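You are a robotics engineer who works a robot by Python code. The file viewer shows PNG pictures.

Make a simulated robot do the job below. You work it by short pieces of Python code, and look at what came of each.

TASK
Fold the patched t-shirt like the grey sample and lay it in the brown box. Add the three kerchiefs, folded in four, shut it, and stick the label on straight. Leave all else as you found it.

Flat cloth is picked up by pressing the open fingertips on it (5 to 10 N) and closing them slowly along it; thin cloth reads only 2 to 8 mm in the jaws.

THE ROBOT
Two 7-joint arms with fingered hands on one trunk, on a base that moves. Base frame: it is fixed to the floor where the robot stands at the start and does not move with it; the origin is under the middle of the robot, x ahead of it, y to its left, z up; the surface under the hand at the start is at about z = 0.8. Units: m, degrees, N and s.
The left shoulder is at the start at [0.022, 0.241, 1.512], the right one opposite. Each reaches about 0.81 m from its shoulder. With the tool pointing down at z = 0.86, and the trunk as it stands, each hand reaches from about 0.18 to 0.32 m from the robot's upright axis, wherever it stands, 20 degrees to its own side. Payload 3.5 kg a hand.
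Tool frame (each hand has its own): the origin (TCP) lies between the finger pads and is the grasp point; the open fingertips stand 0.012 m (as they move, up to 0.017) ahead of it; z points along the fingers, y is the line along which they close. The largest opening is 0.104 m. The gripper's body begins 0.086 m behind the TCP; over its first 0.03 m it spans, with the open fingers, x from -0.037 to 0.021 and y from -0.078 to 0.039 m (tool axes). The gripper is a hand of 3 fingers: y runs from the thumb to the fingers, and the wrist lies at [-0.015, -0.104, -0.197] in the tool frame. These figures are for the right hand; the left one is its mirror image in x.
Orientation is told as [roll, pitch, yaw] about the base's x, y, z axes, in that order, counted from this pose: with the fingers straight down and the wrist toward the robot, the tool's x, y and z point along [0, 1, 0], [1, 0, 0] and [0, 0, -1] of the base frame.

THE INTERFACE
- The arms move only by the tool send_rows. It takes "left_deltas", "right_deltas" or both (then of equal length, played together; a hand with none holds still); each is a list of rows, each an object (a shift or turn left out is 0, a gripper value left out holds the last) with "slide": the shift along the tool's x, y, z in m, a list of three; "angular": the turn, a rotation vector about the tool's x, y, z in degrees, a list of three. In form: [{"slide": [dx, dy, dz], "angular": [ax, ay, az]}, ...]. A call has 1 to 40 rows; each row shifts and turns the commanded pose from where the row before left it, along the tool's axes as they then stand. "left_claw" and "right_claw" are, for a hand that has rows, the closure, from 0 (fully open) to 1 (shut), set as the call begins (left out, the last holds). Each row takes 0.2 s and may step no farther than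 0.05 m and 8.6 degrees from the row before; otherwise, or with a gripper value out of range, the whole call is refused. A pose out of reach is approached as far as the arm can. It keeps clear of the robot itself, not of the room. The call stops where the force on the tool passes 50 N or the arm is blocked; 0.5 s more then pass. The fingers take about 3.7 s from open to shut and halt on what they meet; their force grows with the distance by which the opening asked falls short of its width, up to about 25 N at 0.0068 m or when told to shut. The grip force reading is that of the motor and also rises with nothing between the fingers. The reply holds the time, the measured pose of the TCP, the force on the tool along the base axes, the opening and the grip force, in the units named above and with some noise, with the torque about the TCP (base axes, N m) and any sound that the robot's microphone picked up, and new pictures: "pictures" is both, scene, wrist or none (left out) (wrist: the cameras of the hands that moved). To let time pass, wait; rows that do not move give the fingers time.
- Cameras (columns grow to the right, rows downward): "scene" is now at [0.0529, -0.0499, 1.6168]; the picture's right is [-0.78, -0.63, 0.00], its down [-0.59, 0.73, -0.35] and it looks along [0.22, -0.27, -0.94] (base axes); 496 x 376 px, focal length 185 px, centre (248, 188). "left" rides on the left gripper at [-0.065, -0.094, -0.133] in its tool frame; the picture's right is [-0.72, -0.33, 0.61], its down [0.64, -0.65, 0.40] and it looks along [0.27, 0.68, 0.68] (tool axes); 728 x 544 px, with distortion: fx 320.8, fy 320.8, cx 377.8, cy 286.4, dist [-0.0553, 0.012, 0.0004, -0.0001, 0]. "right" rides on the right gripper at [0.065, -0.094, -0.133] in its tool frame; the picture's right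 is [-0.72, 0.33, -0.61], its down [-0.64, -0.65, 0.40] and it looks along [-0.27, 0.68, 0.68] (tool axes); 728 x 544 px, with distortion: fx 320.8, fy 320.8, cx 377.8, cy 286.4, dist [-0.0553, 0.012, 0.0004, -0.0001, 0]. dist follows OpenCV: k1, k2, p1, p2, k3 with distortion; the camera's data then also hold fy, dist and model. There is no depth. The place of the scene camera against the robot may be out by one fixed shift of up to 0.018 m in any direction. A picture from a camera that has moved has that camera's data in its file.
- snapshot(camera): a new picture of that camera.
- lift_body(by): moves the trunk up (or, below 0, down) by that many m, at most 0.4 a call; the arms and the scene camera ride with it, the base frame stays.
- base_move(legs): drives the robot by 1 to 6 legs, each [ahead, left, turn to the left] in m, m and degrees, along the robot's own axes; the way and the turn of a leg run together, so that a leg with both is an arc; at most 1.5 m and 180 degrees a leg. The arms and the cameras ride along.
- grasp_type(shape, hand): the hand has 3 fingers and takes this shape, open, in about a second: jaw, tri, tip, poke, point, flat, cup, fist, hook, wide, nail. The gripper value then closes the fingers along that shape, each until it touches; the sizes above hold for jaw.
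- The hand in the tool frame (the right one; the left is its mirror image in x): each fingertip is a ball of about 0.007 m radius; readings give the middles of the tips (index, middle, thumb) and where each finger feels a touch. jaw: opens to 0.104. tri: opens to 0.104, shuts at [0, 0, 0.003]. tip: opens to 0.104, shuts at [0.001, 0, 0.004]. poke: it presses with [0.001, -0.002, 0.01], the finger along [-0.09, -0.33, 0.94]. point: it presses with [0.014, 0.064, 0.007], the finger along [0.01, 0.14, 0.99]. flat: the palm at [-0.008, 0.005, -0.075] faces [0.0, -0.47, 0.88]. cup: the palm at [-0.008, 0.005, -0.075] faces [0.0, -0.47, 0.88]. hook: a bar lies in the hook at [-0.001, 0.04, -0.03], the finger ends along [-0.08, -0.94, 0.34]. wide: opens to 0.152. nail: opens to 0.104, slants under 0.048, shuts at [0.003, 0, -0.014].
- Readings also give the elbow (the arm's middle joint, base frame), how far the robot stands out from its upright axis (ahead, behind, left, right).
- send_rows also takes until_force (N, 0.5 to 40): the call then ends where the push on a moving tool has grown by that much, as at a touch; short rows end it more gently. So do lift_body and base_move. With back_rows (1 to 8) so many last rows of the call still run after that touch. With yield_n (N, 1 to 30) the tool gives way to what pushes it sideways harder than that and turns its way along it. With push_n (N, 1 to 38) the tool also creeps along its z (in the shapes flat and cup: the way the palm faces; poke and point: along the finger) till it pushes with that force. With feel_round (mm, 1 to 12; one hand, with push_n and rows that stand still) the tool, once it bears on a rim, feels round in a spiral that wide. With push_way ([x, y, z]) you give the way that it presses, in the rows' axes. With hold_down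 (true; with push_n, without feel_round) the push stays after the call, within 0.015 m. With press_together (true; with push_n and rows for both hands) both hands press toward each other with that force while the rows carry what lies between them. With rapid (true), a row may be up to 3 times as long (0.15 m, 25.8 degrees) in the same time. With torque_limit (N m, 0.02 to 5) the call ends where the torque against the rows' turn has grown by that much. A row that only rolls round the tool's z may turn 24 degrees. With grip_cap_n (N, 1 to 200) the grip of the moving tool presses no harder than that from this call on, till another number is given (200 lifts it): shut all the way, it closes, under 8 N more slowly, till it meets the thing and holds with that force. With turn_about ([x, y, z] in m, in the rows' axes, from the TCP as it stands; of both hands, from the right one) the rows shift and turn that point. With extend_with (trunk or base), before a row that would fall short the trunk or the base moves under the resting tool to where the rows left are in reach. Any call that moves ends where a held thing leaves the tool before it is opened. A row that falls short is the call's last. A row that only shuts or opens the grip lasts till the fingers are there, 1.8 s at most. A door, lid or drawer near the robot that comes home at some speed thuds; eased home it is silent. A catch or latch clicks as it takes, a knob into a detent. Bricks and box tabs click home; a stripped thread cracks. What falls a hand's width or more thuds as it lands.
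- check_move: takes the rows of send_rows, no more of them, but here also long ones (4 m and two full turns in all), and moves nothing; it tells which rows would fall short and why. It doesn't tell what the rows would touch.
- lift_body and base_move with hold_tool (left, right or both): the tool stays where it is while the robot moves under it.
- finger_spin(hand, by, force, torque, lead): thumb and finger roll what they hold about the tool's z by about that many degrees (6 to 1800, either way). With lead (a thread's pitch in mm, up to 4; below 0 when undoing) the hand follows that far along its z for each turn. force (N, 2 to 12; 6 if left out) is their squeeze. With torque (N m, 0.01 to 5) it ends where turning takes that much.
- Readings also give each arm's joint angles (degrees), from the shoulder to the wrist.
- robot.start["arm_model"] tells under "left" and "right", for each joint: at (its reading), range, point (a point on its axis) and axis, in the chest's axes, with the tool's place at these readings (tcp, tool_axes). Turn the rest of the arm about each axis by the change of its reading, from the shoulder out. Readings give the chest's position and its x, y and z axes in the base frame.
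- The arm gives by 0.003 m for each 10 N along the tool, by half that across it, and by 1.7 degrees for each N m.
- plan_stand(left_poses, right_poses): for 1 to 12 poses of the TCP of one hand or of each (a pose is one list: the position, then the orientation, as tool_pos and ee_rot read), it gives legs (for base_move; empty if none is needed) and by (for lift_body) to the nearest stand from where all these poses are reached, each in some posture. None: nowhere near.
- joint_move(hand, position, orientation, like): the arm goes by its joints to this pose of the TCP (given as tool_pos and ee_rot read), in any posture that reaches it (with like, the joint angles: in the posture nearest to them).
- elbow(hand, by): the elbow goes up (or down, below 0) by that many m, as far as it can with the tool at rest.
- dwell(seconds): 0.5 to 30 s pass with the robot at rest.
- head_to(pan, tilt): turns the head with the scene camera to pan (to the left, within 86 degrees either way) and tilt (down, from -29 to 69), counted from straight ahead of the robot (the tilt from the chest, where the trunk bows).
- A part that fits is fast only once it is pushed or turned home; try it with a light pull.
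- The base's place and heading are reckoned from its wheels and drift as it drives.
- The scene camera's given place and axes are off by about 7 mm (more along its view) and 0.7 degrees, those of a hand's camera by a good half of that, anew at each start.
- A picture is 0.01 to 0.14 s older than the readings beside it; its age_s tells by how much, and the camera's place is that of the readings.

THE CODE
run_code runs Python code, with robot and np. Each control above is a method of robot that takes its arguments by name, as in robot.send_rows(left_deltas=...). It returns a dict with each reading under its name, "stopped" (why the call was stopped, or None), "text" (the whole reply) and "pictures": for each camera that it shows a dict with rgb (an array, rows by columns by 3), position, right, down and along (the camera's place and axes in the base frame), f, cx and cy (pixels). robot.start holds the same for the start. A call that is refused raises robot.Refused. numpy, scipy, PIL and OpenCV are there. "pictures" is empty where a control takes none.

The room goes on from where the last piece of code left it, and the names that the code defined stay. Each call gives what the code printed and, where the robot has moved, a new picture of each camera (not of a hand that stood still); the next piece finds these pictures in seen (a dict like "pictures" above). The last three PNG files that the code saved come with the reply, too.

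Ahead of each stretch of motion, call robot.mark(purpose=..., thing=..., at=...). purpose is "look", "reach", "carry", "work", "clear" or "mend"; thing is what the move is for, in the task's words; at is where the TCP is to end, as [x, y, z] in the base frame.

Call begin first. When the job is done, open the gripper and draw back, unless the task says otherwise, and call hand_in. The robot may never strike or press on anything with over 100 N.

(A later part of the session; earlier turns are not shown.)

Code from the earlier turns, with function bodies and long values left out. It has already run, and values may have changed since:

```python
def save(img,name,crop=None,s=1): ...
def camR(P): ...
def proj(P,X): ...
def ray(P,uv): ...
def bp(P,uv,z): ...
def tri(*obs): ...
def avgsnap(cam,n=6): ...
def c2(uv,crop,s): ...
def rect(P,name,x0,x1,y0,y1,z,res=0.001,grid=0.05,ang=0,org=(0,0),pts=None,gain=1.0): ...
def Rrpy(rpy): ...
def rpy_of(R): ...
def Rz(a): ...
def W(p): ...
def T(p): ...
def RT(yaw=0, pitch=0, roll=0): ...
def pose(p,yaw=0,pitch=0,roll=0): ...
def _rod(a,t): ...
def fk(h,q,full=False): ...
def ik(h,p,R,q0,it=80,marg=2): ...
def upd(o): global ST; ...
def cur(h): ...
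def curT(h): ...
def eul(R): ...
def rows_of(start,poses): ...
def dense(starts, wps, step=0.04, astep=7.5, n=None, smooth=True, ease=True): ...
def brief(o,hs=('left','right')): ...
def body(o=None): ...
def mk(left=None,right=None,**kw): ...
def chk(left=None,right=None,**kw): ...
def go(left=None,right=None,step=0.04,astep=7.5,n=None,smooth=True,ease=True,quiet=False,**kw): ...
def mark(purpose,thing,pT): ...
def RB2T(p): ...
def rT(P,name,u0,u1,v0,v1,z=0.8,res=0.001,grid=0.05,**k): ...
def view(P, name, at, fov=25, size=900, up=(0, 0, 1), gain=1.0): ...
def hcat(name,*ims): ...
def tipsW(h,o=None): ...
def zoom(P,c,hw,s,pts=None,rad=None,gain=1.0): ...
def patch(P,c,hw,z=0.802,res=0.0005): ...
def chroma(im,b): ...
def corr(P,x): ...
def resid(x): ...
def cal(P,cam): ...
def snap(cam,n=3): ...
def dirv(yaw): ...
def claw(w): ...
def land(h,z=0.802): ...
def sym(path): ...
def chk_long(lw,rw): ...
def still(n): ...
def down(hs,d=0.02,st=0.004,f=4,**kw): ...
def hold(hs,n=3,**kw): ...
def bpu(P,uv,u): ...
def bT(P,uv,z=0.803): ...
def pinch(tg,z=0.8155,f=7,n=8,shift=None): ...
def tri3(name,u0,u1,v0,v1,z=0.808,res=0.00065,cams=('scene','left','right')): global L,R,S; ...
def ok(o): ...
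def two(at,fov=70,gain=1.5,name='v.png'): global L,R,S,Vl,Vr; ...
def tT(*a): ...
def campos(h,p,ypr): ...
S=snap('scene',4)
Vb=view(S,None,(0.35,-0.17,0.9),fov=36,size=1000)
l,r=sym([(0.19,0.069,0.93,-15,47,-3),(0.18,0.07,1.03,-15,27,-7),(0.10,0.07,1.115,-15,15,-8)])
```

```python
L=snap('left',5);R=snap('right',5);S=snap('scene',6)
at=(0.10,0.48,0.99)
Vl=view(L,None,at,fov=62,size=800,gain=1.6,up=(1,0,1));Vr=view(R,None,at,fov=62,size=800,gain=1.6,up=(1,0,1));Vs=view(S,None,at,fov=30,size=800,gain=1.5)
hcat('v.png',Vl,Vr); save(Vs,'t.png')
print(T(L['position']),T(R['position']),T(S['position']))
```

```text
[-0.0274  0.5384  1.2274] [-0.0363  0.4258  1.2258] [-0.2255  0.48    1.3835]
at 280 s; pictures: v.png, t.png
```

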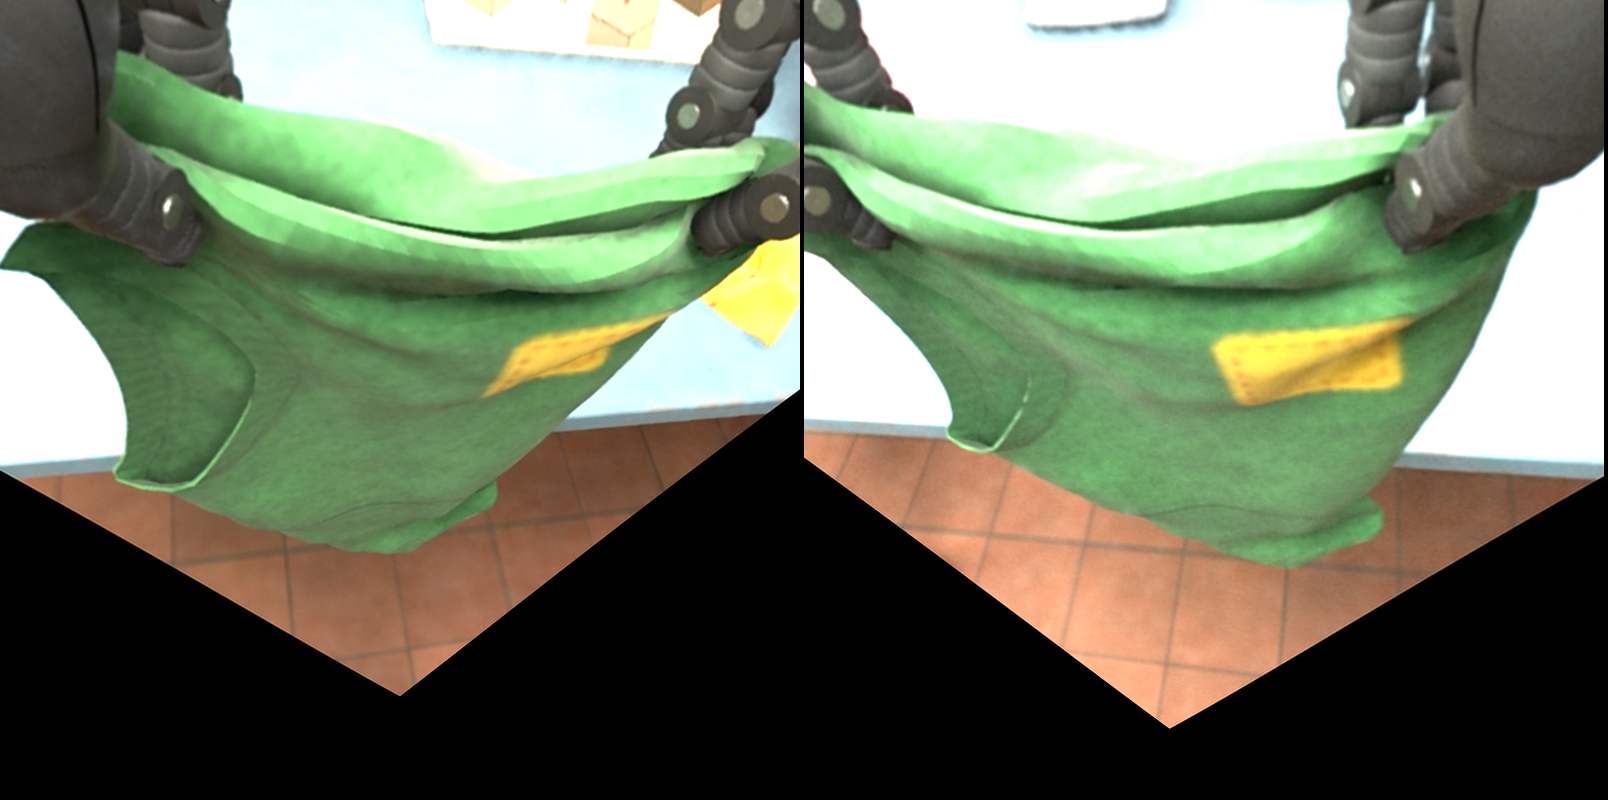

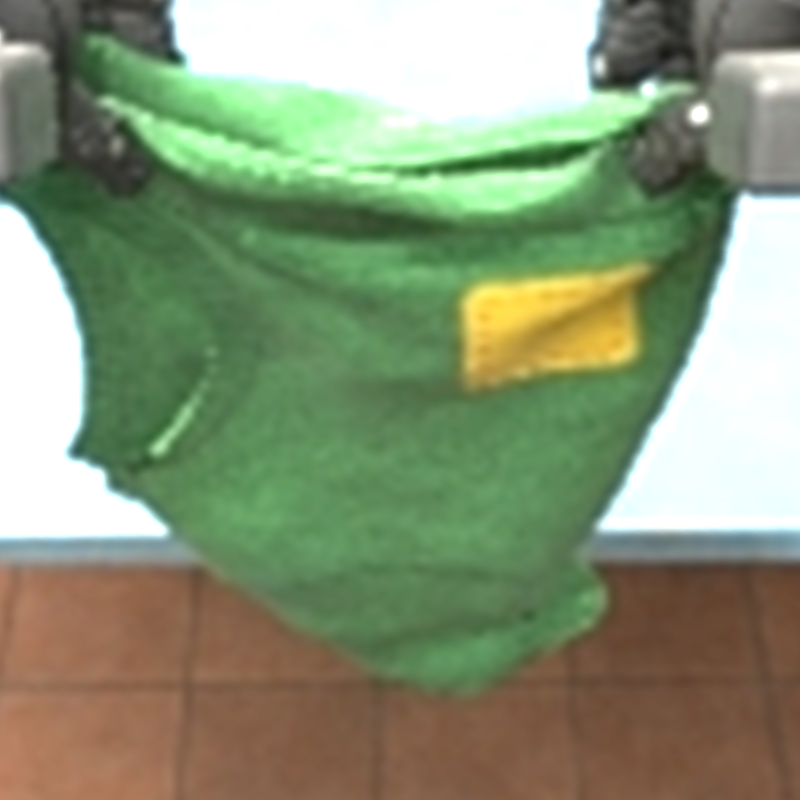

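```python
for nm,a,b,c in [('collar low',(115,475),(144,433),(70,452)),('tip',(402,552),(488,567),(462,695)),('cuff r',(497,497),(579,520),(607,600)),('patch ll',(485,395),(436,405),(467,390)),('patch ul',(520,342),(408,345),(462,292)),('seam',(290,532),(345,515),(262,592)),('collar front',(255,375),(225,378),(213,350))]:
    print(nm,tT((Vl,a),(Vr,b),(Vs,c)))
for uu in (0.10,0.12):
    print(uu,'right edge',[np.round(bpu(Vs,p,uu),3).tolist() for p in [(738,200),(700,330),(640,450),(580,560)]],'left edge',[np.round(bpu(Vs,p,uu),3).tolist() for p in [(110,487),(170,535),(260,595),(380,675)]])
```

```text
collar low (array([0.0767, 0.5895, 0.9905]), [array([ 0.5, -0.8]), array([-0.5, -0.2]), array([0., 1.])])
tip (array([0.0888, 0.4506, 0.8013]), [array([-0.5, -1.5]), array([-3.6,  0.2]), array([5.7, 1.6])])
cuff r (array([0.1027, 0.3962, 0.8565]), [array([ 1.3, -4.3]), array([0.7, 3.7]), array([-3.7,  1.5])])
patch ll (array([0.079 , 0.4584, 1.0241]), [array([-3. ,  6.4]), array([1.9, 0.3]), array([ 1.6, -7.5])])
patch ul (array([0.0716, 0.4618, 1.0726]), [array([-0.4,  2.4]), array([-0.9, -3.4]), array([1.4, 0.9])])
seam (array([0.0829, 0.5271, 0.891 ]), [array([-3.9, -4.4]), array([-8.3,  0. ]), array([16. ,  5.7])])
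collar front (array([0.0863, 0.5384, 1.0312]), [array([-0.4, 11.9]), array([  0.1, -10.7]), array([1.6, 0.1])])
0.1 right edge [[[0.1, 0.38, 1.082]], [[0.1, 0.383, 1.026]], [[0.1, 0.394, 0.962]], [[0.1, 0.409, 0.891]]] left edge [[[0.1, 0.587, 0.94]], [[0.1, 0.568, 0.909]], [[0.1, 0.537, 0.866]], [[0.1, 0.489, 0.8]]]
0.12 right edge [[[0.12, 0.374, 1.064]], [[0.12, 0.377, 1.004]], [[0.12, 0.389, 0.936]], [[0.12, 0.405, 0.861]]] left edge [[[0.12, 0.593, 0.912]], [[0.12, 0.574, 0.879]], [[0.12, 0.54, 0.834]], [[0.12, 0.489, 0.764]]]
at 280 s; pictures: none, as the robot has not moved
```

```python
mark('carry','patched t-shirt',(0.28,-0.13,1.245))
o=upd(robot.lift_body(by=0.135)); brief(o); body()
if not o['stopped'] and o['stands out'][3]<0.5:
    o=upd(robot.base_move(legs=[[0.178,-0.68,0]])); brief(o); body()
S=snap('scene',4);L=snap('left',3);R=snap('right',3)
save(S,'s.png',None,2)
```

```text
t=281.8 stopped=None
 left T=[0.1009 0.5514 1.2496] ypr=[-15.1  14.9  -7.9] F=[ 0.4 -0.7 -1.9] w=0.0000 gf=24.7 q=[ 53  30 -44 130  34 -93  52]
 right T=[0.1006 0.4131 1.2493] ypr=[15.1 14.8  7.7] F=[ 0.5  0.6 -0.1] w=0.0000 gf=24.4 q=[ 48  21 -38 129  27 -99  45]
base T [-0.351  0.475  0.   ] hd 0.3 chest T [-0.339  0.475  1.396] axes [[0.9176, -0.3967, -0.0257], [0.3969, 0.9179, 0.0], [0.0236, -0.0101, 0.9997]] travel [-0.491, 0.263] out [0.49, 0.24, 0.44, 0.4] elbows [-0.095  0.848  1.243] [-0.094  0.143  1.213]
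t=286.2 stopped=None
 left T=[ 0.2796 -0.1146  1.2505] ypr=[-15.   15.   -7.9] F=[ 0.3  0.1 -1.5] w=0.0000 gf=24.6 q=[ 53  29 -44 130  34 -93  52]
 right T=[ 0.2796 -0.2527  1.25  ] ypr=[15.2 14.9  7.7] F=[0.4 0.3 0. ] w=0.0000 gf=24.9 q=[ 48  21 -38 129  27 -99  45]
base T [-0.169 -0.19   0.   ] hd 0.4 chest T [-0.16  -0.191  1.396] axes [[0.9182, -0.3953, -0.0252], [0.3954, 0.9185, -0.0004], [0.0233, -0.0096, 0.9997]] travel [-0.491, 0.263] out [0.49, 0.24, 0.44, 0.4] elbows [0.084 0.181 1.244] [ 0.085 -0.523  1.214]
at 287 s; pictures: scene, right, left, s.png
```

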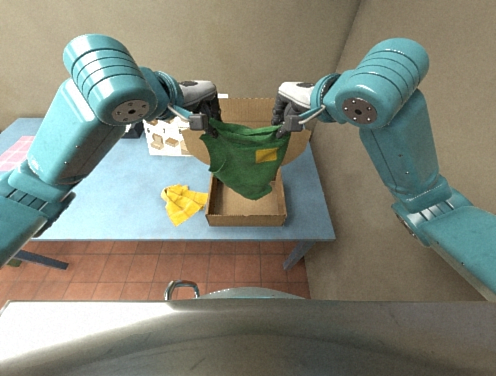

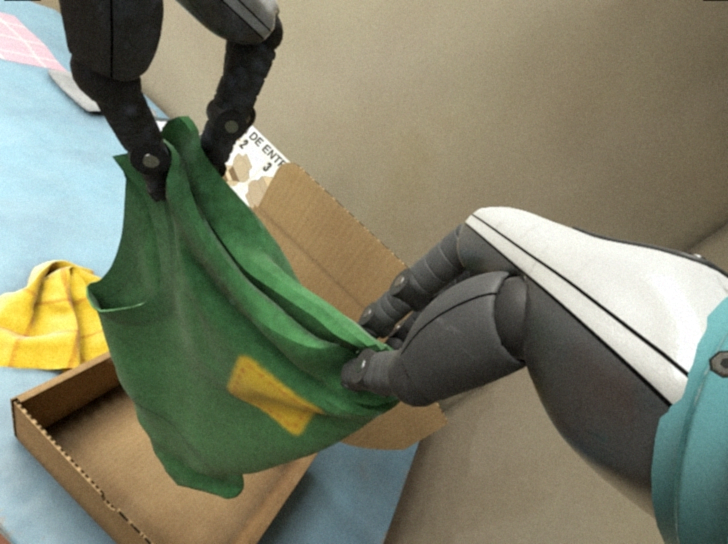

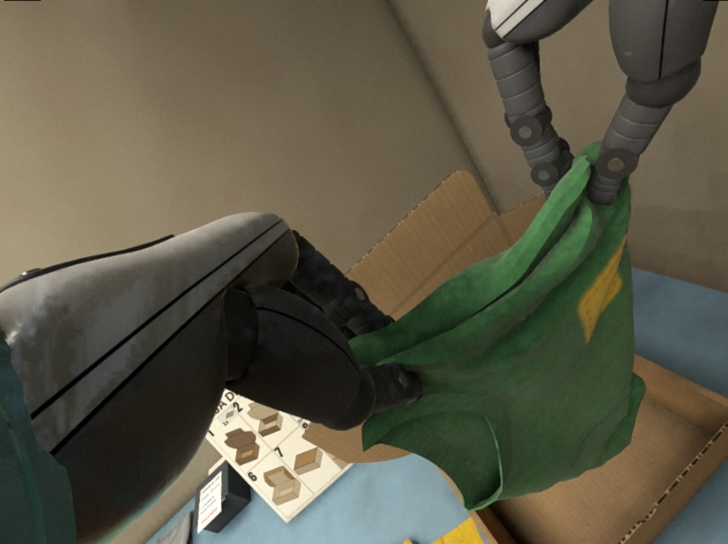

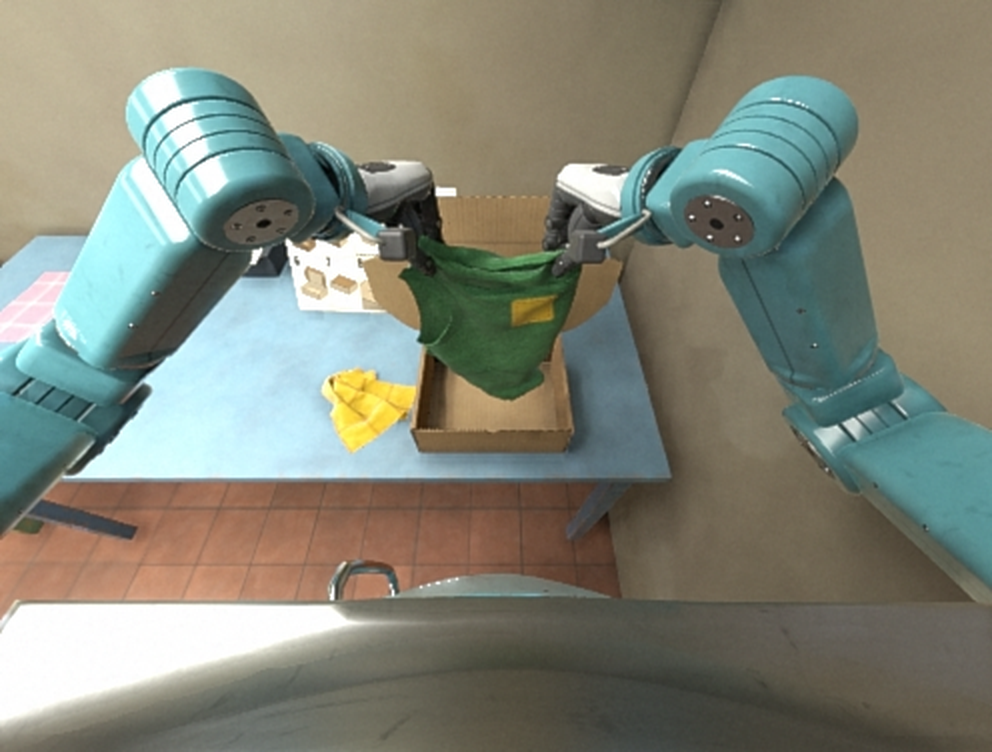

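```python
at=(0.32,-0.18,0.87)
Vl=view(L,None,at,fov=56,size=800,gain=1.6,up=(1,0,1));Vr=view(R,None,at,fov=56,size=800,gain=1.4,up=(1,0,1));Vs=view(S,None,at,fov=36,size=800,gain=1.2)
hcat('v.png',Vl,Vr); save(Vs,'t.png')
```

```text
at 287 s; pictures: v.png, t.png
```

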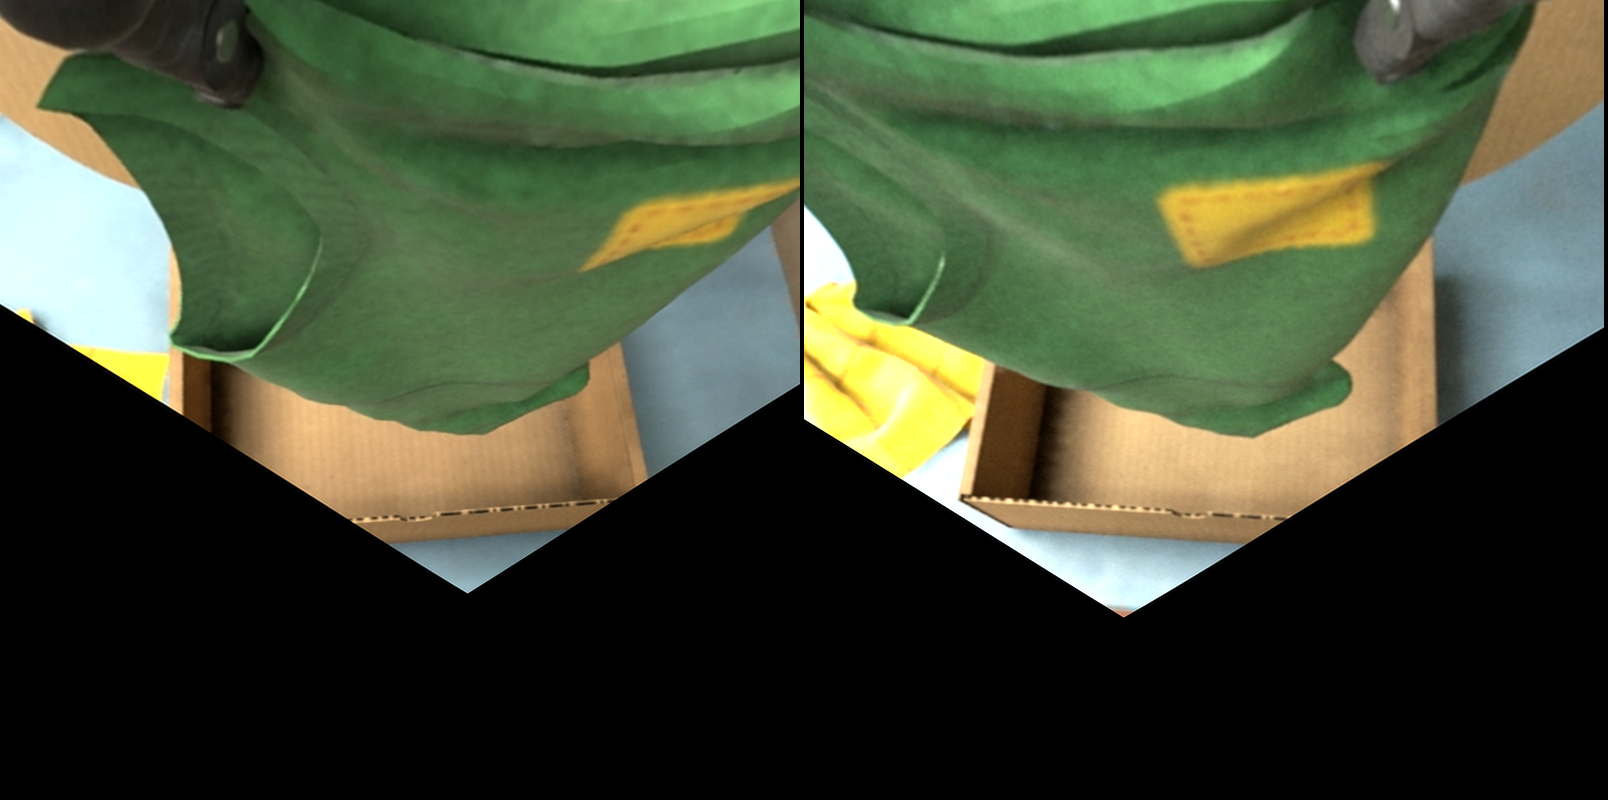

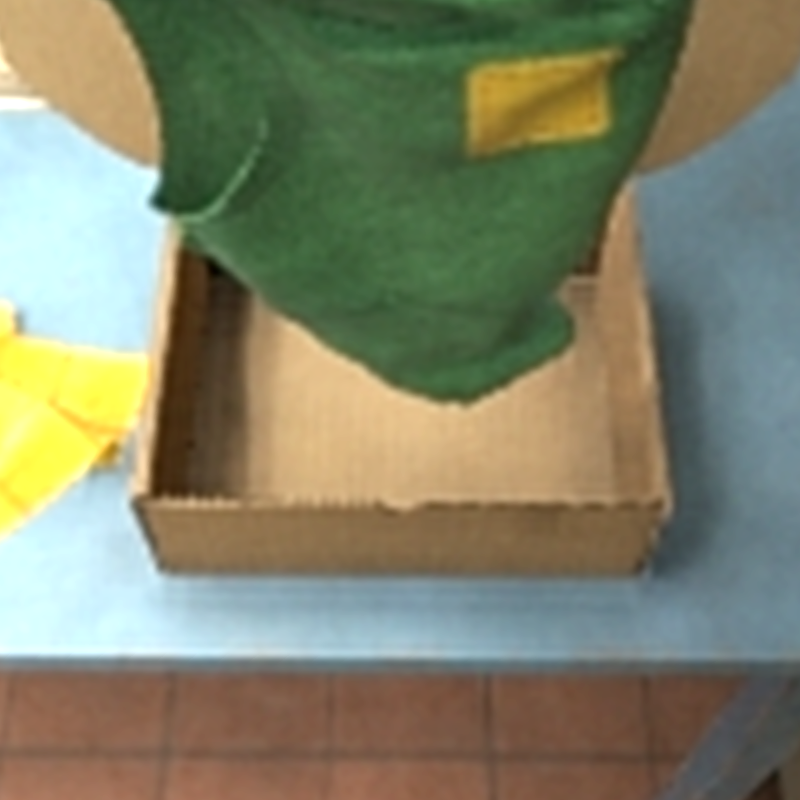

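```python
print('bottom front',[np.round(bT(Vs,p,0.801),3).tolist() for p in [(160,575),(648,573)]],np.round(bT(Vr,(207,529),0.801),3))
print('rear floor',[np.round(bT(Vs,p,0.804),3).tolist() for p in [(207,275),(596,277)]],'left floor',np.round(bT(Vs,(183,490),0.804),3),np.round(bT(Vr,(228,497),0.804),3))
for zz in (0.895,0.90,0.905): print('top',[np.round(bT(Vs,p,zz),3).tolist() for p in [(133,497),(668,503),(632,180)]],np.round(bT(Vr,(157,497),zz),3),np.round(bT(Vl,(612,500),zz),3))
print('FL top',tT((Vs,(135,498)),(Vr,(158,497))),'notch',tT((Vs,(403,506)),(Vr,(386,517)),(Vl,(416,520))))
print('tip',tT((Vs,(462,404)),(Vr,(448,437)),(Vl,(483,434))),'collar',tT((Vs,(150,203)),(Vl,(170,340))))
print('table edge',np.round(bT(Vs,(400,658),0.801),3))
```

```text
bottom front [[[0.23, -0.031, 0.801]], [[0.237, -0.338, 0.801]]] [[ 0.231 -0.032  0.801]]
rear floor [[[0.463, -0.037, 0.804]], [[0.467, -0.319, 0.804]]] left floor [[ 0.289 -0.039  0.804]] [[ 0.256 -0.046  0.804]]
top [[[0.238, -0.03, 0.895]], [[0.24, -0.333, 0.895]], [[0.479, -0.332, 0.895]]] [[ 0.235 -0.03   0.895]] [[ 0.236 -0.309  0.895]]
top [[[0.235, -0.031, 0.9]], [[0.237, -0.332, 0.9]], [[0.475, -0.33, 0.9]]] [[ 0.234 -0.032  0.9  ]] [[ 0.236 -0.307  0.9  ]]
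top [[[0.233, -0.033, 0.905]], [[0.235, -0.331, 0.905]], [[0.47, -0.329, 0.905]]] [[ 0.233 -0.035  0.905]] [[ 0.235 -0.305  0.905]]
FL top (array([ 0.2336, -0.0334,  0.9015]), [array([0.5, 0.5]), array([-0.5, -0.4])]) notch (array([ 0.2314, -0.182 ,  0.9006]), [array([-2.3,  1.1]), array([-0.2,  0. ]), array([ 2.3, -1.2])])
tip (array([ 0.2705, -0.2175,  0.9483]), [array([5.4, 0.2]), array([-3.5,  0.5]), array([-1.7, -0.8])]) collar (array([ 0.2571, -0.078 ,  1.1272]), [array([ 0.2, -0. ]), array([-0.3,  0. ])])
table edge [[ 0.179 -0.183  0.801]]
at 287 s; pictures: none, as the robot has not moved
```

```python
BOX=dict(u0=0.233,u1=0.469,v0=-0.332,v1=-0.032,zt=0.903)
vc=-0.1825
mark('carry','patched t-shirt',(0.26,-0.112,0.974))
l,r=sym([(0.425,0.07,1.24,-15,15,-8)])
o=go(l,r,step=0.025,left_claw=1,right_claw=1)
if not o['stopped']:
    o=upd(robot.lift_body(by=-0.125)); brief(o); body()
    l,r=sym([(0.405,0.07,1.098,-15,15,-8),(0.33,0.07,1.035,-15,12,-8),(0.262,0.07,0.974,-15,10,-8)])
    chk(l,r,step=0.02)
two((0.38,-0.18,0.86),fov=60,gain=1.4)
view(S,'t.png',(0.36,-0.18,0.88),fov=44,size=800,gain=1.2)
```

```text
t=288.7 stopped=None
 left T=[ 0.4249 -0.1134  1.2402] ypr=[-15.   15.   -7.9] F=[ 0.7  0.2 -1.5] w=0.0000 gf=25.3 q=[ 61  21 -44  93  36 -74  34]
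 right T=[ 0.4246 -0.2536  1.2396] ypr=[15.2 14.9  7.7] F=[0.3 0.7 0.5] w=0.0000 gf=25.2 q=[ 57  15 -37  93  30 -78  30]
 left joints allow a turn about the tool's z of: [90.0, -120.0] | right joints allow a turn about the tool's z of: [110.0, -90.0]
t=291.3 stopped=None
 left T=[ 0.4248 -0.1131  1.1162] ypr=[-15.   15.1  -7.9] F=[ 0.9 -0.1 -1. ] w=0.0000 gf=25.0 q=[ 57  16 -34  99  30 -81  29]
 right T=[ 0.4249 -0.2534  1.1161] ypr=[15.2 15.   7.7] F=[0.3 0.9 0.8] w=0.0000 gf=24.2 q=[ 55  11 -30  99  25 -84  26]
base T [-0.169 -0.19   0.   ] hd 0.4 chest T [-0.141 -0.192  1.272] axes [[0.9155, -0.3942, -0.0806], [0.3955, 0.9185, 0.0], [0.074, -0.0319, 0.9968]] travel [-0.366, 0.388] out [0.63, 0.24, 0.38, 0.35] elbows [0.125 0.119 1.109] [ 0.128 -0.475  1.098]
11 rows: every row is in reach
left fingertips at the last pose, as now bent (base frame): [[0.19, -0.213, 0.972], [0.204, -0.201, 0.968], [0.182, -0.199, 0.967]]
right fingertips at the last pose, as now bent (base frame): [[0.144, -0.329, 0.971], [0.142, -0.349, 0.968], [0.126, -0.333, 0.967]]
at 292 s; pictures: scene, right, left, v.png, t.png
```

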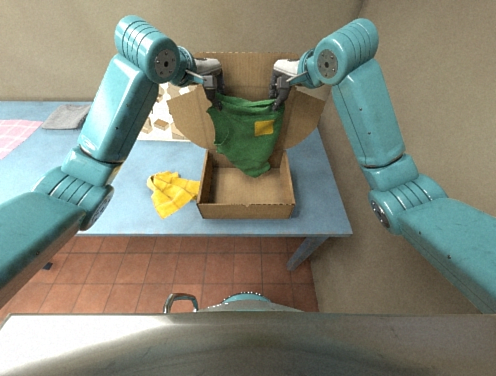

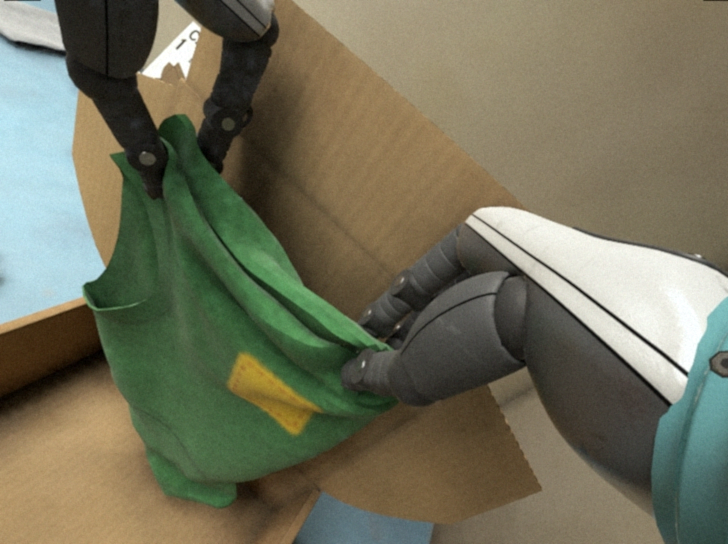

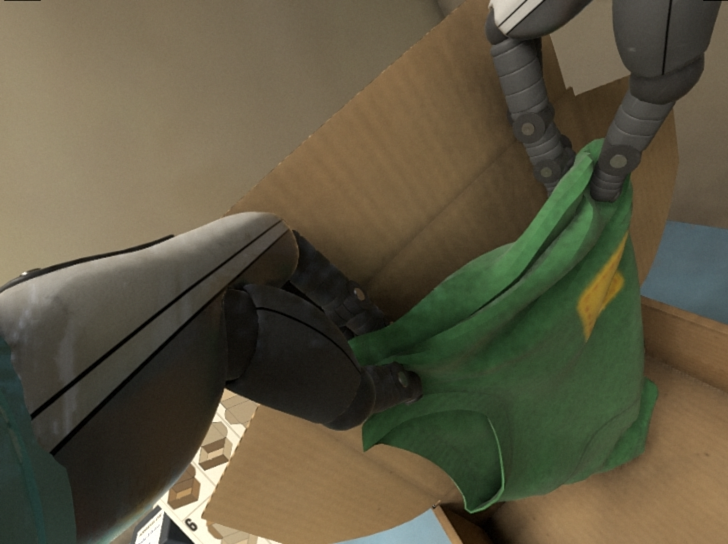

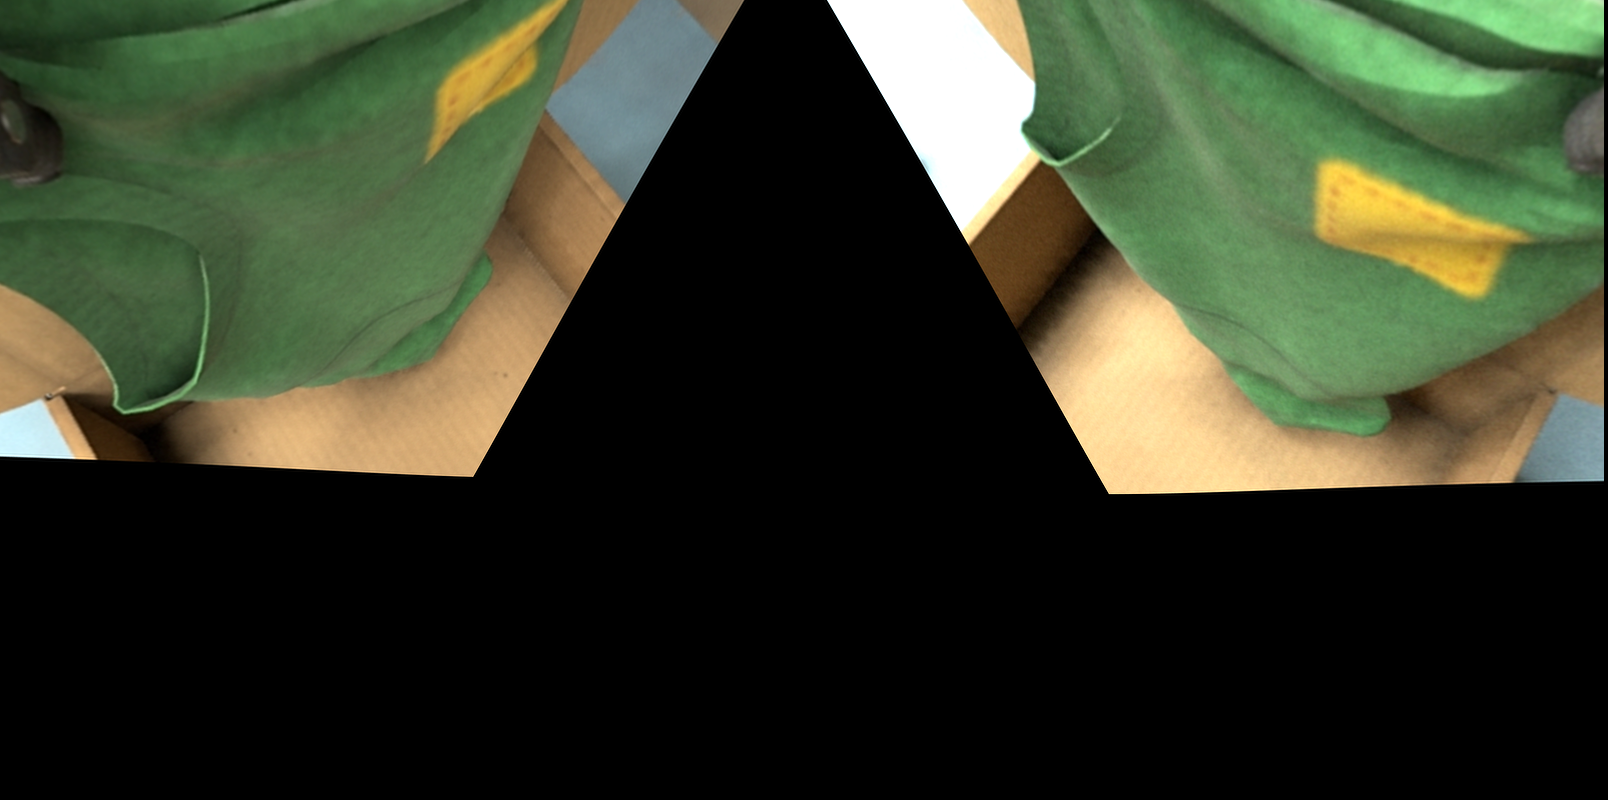

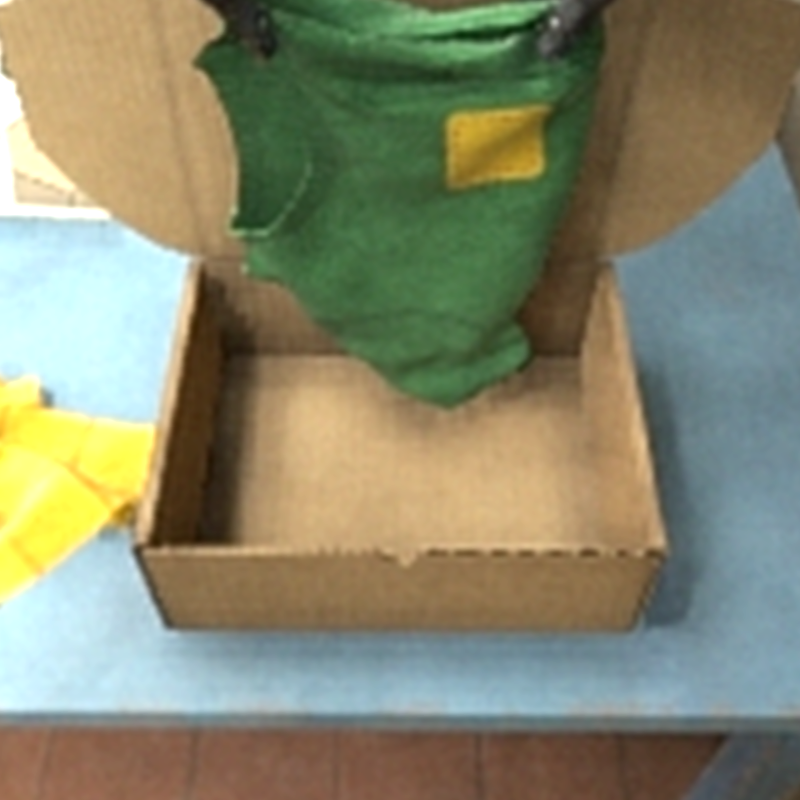

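```python
mark('work','patched t-shirt',(0.262,-0.112,0.974))
l,r=sym([(0.40,0.07,1.094,-15,15,-8),(0.328,0.07,1.035,-15,12,-8),(0.262,0.07,0.976,-15,10,-8)])
o=go(l,r,step=0.014,left_claw=1,right_claw=1)
two((0.28,-0.18,0.86),fov=80,gain=1.4)
view(S,'t.png',(0.33,-0.18,0.88),fov=44,size=800,gain=1.2)
```

```text
t=295.6 stopped=None
 left T=[ 0.2616 -0.1125  0.9757] ypr=[-15.    9.9  -8.2] F=[ 1.1 -0.4 -0.4] w=0.0000 gf=24.2 q=[ 26  26 -40 129  15 -81  41]
 right T=[ 0.2618 -0.2516  0.9758] ypr=[14.6 10.2  8.4] F=[0.8 0.6 0.9] w=0.0000 gf=24.7 q=[ 24  21 -40 128  11 -84  39]
 left joints allow a turn about the tool's z of: [240.0, -60.0] | right joints allow a turn about the tool's z of: [60.0, -240.0]
at 297 s; pictures: scene, right, left, v.png, t.png
```

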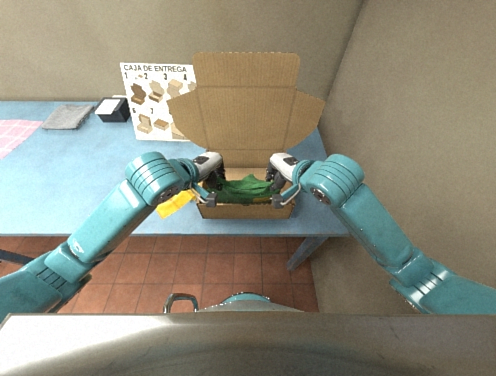

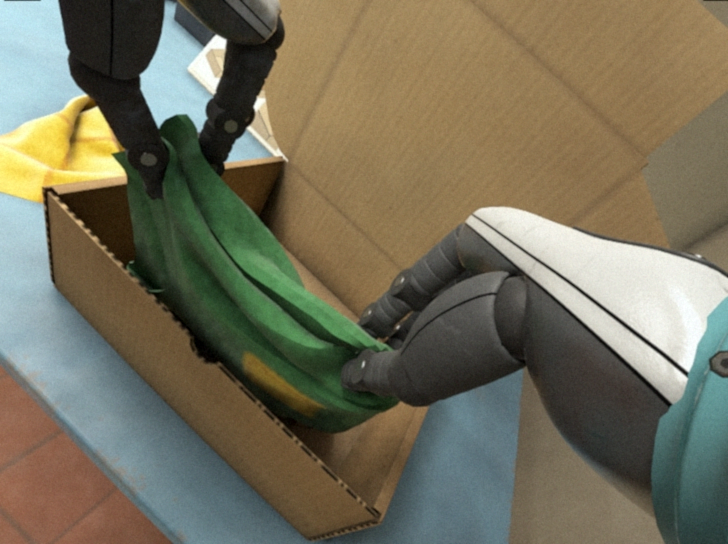

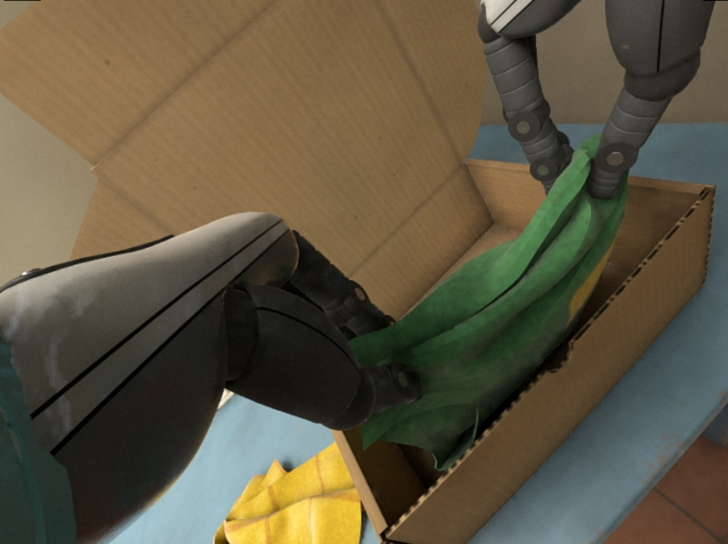

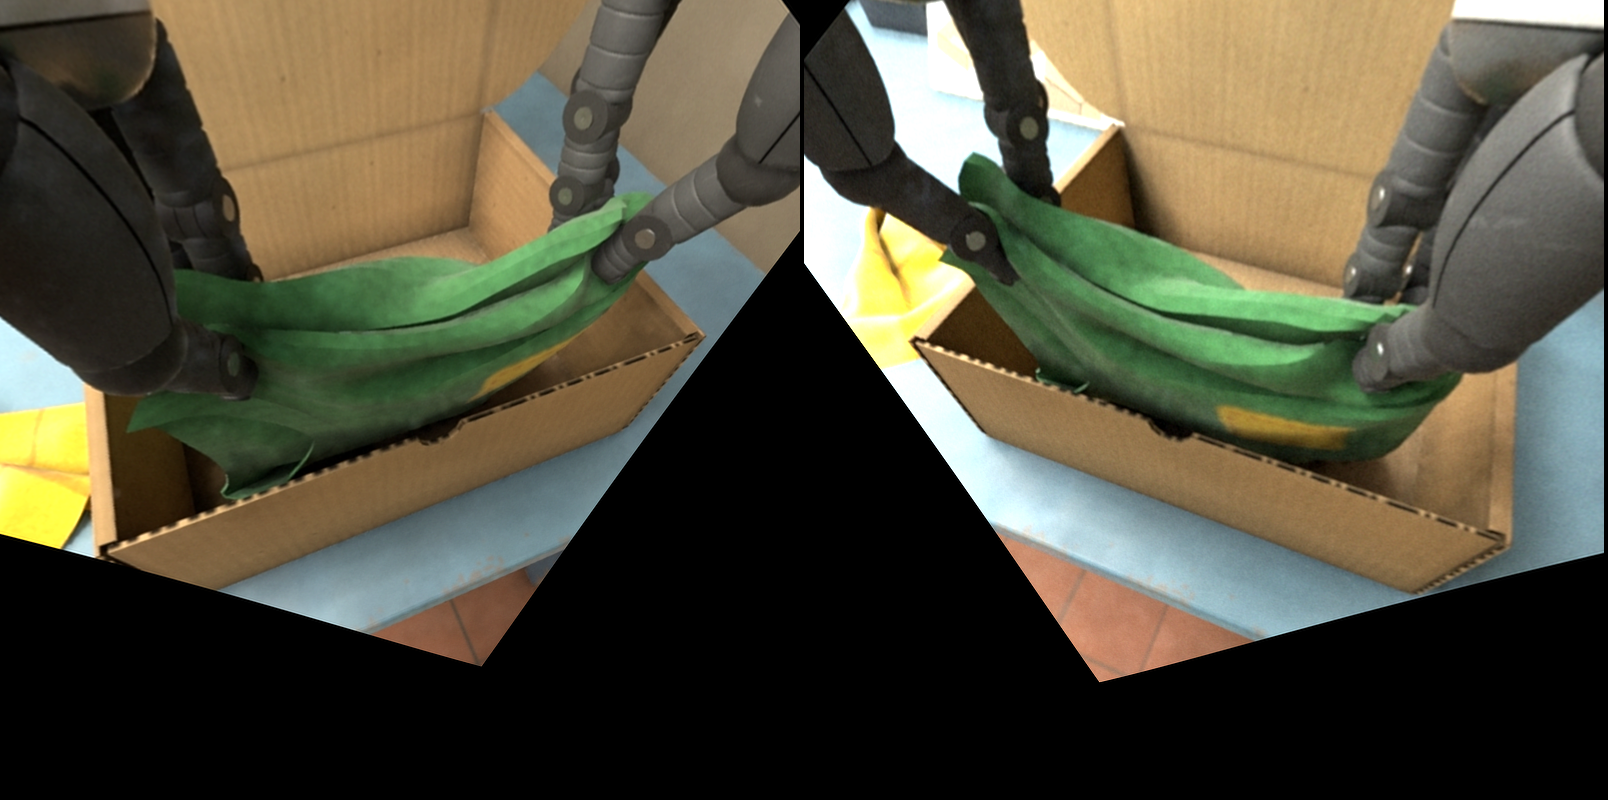

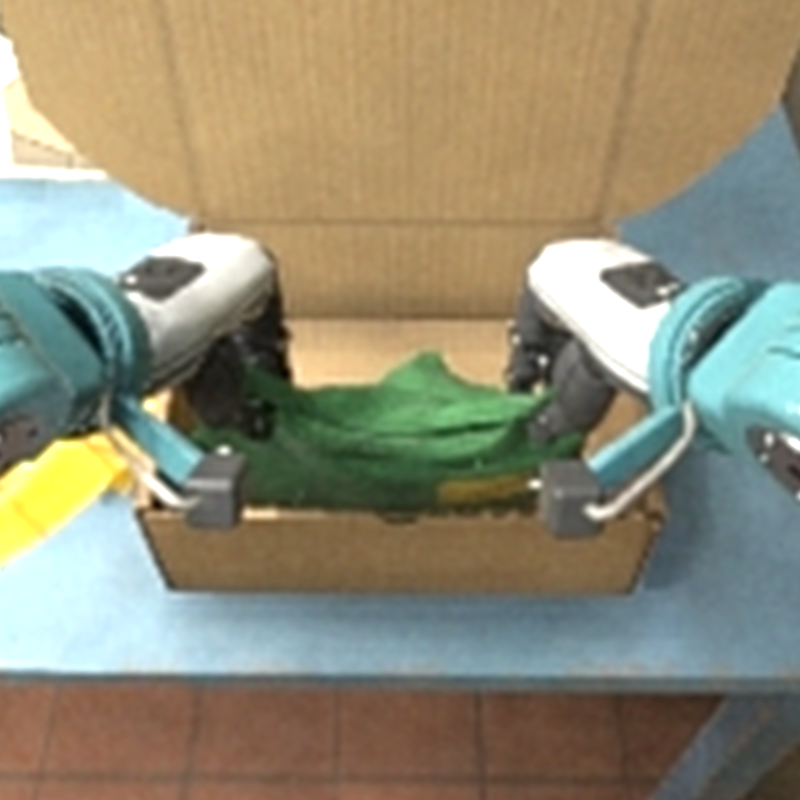

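```python
Vs=view(S,None,(0.33,-0.18,0.88),fov=44,size=800,gain=1.2)
for zz in (0.808,0.82): print('tip',np.round(bT(Vs,(425,352),zz),3))
print('rear floor',np.round(bT(Vs,(400,318),0.804),3),'front top',np.round(bT(Vs,(300,512),0.903),3))
print('collar low',tT((Vl,(224,488)),(Vr,(233,372))),'collar up',tT((Vl,(127,430)),(Vr,(137,261))))
print('patch',tT((Vl,(487,378)),(Vr,(415,407))))
print('FL',tT((Vl,(105,552)),(Vr,(110,340))),'FR',tT((Vl,(700,335)),(Vr,(700,543))),'RR',np.round(bT(Vl,(485,113),0.903),3),'RL',np.round(bT(Vr,(313,122),0.903),3))
print('right lower',np.round(bT(Vr,(585,455),0.812),3),np.round(bT(Vr,(510,462),0.812),3))
```

```text
tip [[ 0.429 -0.197  0.808]]
tip [[ 0.419 -0.197  0.82 ]]
rear floor [[ 0.466 -0.177  0.804]] front top [[ 0.233 -0.125  0.903]]
collar low (array([ 0.2638, -0.0734,  0.8564]), [array([0.3, 1.2]), array([ 0.4, -1. ])]) collar up (array([ 0.2466, -0.0693,  0.9566]), [array([0.1, 0.4]), array([ 0.1, -0.3])])
patch (array([ 0.2376, -0.2037,  0.9283]), [array([0.1, 0.4]), array([ 0.2, -0.4])])
FL (array([ 0.2306, -0.0358,  0.9058]), [array([-0.2, -1. ]), array([-0.4,  0.7])]) FR (array([ 0.2348, -0.33  ,  0.9036]), [array([0.5, 1.7]), array([ 0.8, -2.1])]) RR [[ 0.47  -0.323  0.903]] RL [[ 0.473 -0.03   0.903]]
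right lower [[ 0.314 -0.299  0.812]] [[ 0.29  -0.254  0.812]]
at 297 s; pictures: none, as the robot has not moved
```

```python
mark('work','patched t-shirt',(0.25,-0.112,1.0))
l,r=sym([(0.249,0.07,0.999,-15,10,-8)])
o=go(l,r,step=0.009,left_claw=1,right_claw=1)
two((0.28,-0.18,0.86),fov=80,gain=1.4)
Vs=view(S,'t.png',(0.33,-0.18,0.88),fov=44,size=800,gain=1.2)
```

```text
t=298.4 stopped=None
 left T=[ 0.2484 -0.1128  0.9993] ypr=[-15.    9.8  -7.7] F=[ 0.5 -0.3 -0.9] w=0.0000 gf=25.1 q=[ 28  26 -40 134  16 -88  42]
 right T=[ 0.2491 -0.2522  0.9982] ypr=[15.2  9.6  7.7] F=[0.2 0.4 0.3] w=0.0000 gf=25.6 q=[ 26  21 -39 133  12 -90  39]
 left joints allow a turn about the tool's z of: [240.0, -40.0] | right joints allow a turn about the tool's z of: [40.0, -240.0]
at 299 s; pictures: scene, right, left, v.png, t.png
```

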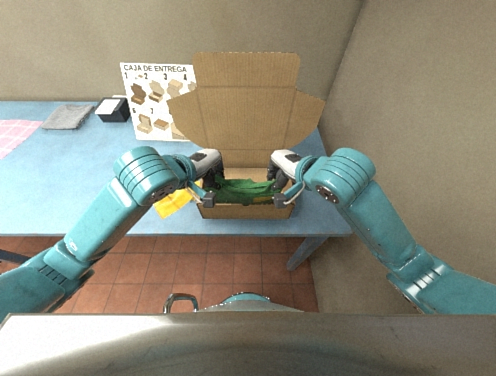

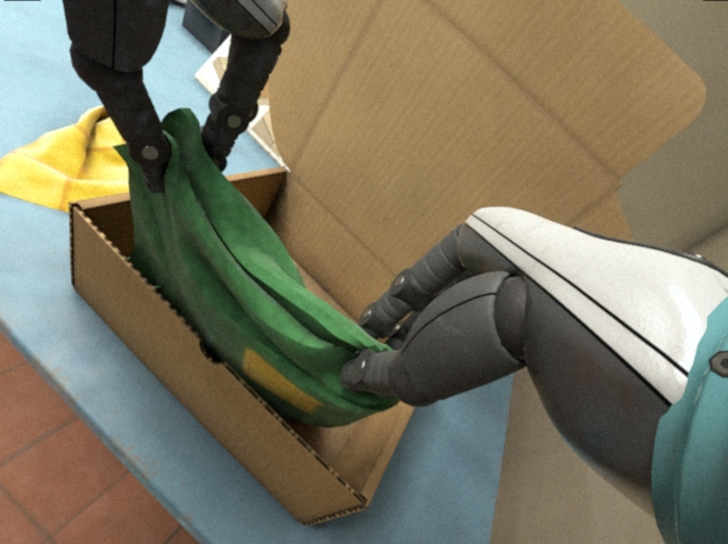

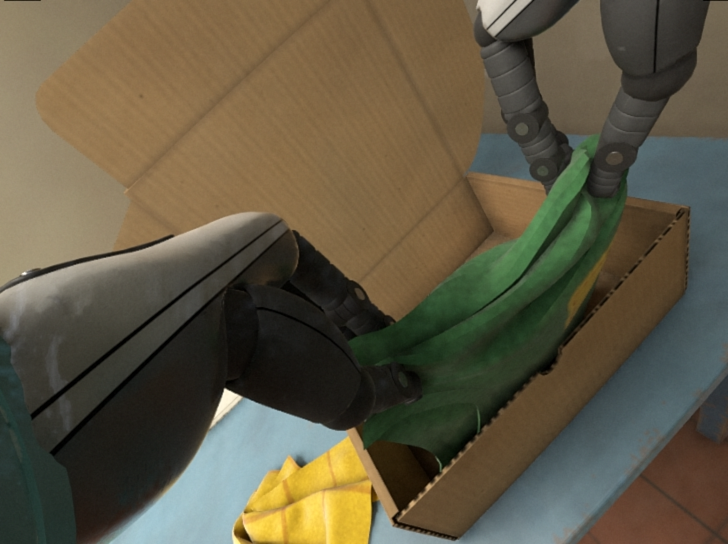

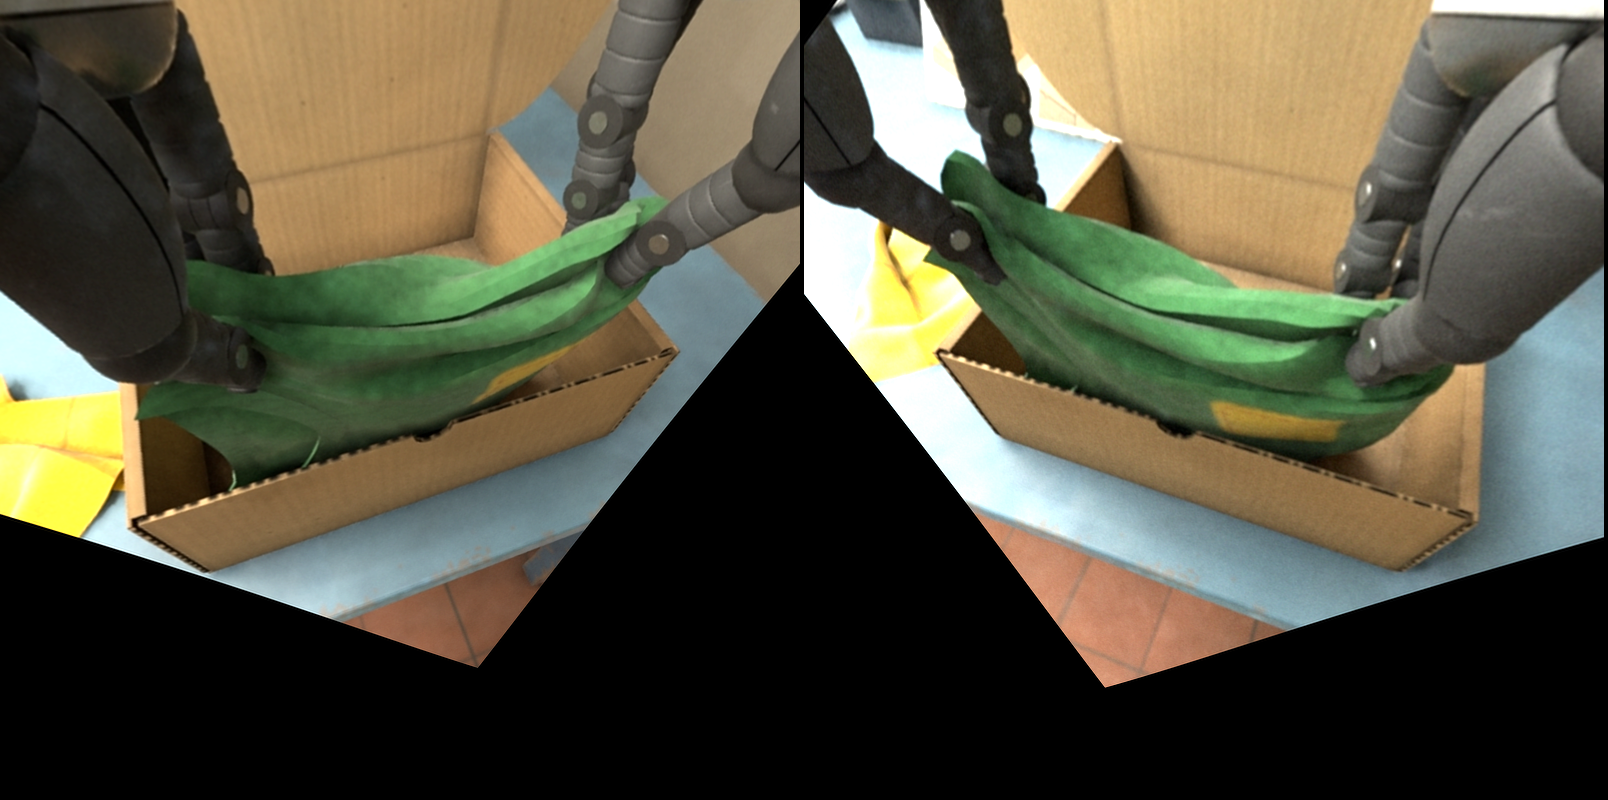

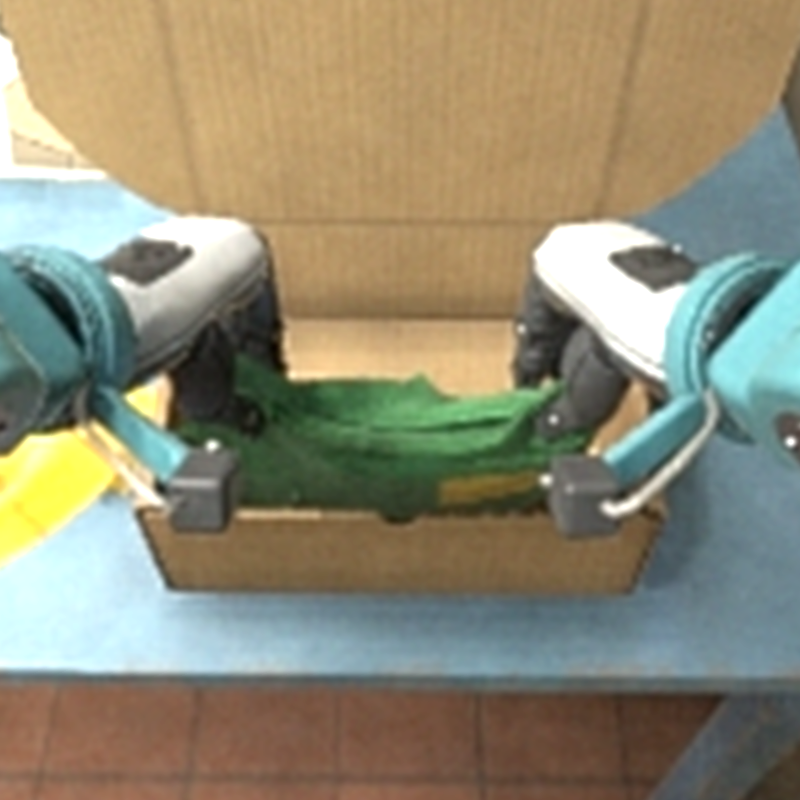

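```python
print(np.round(bT(Vs,(420,374),0.81),3))
mark('work','patched t-shirt',(0.39,-0.112,0.86))
l,r=sym([(0.258,0.07,0.968,-15,10,-8),(0.31,0.071,0.945,-16,4,-7),(0.358,0.071,0.908,-17,-3,-7),(0.388,0.072,0.868,-18,-6,-7)])
o=go(l,r,step=0.014,left_claw=1,right_claw=1)
two((0.33,-0.18,0.83),fov=90,gain=1.4)
Vs=view(S,'t.png',(0.33,-0.18,0.88),fov=44,size=800,gain=1.2)
```

```text
[[ 0.406 -0.193  0.81 ]]
t=302.0 stopped=None
 left T=[ 0.3888 -0.1114  0.8684] ypr=[-18.1  -5.7  -7.3] F=[-0.9 -2.   0.9] w=0.0000 gf=25.1 q=[ 44  13 -42  75  31 -67  20]
 right T=[ 0.3879 -0.2539  0.8685] ypr=[18.  -5.6  7.4] F=[0.1 1.2 0.7] w=0.0000 gf=25.1 q=[ 42  10 -39  76  27 -68  20]
 left joints allow a turn about the tool's z of: [60.0, -90.0] | right joints allow a turn about the tool's z of: [80.0, -60.0]
at 302 s; pictures: scene, right, left, v.png, t.png
```

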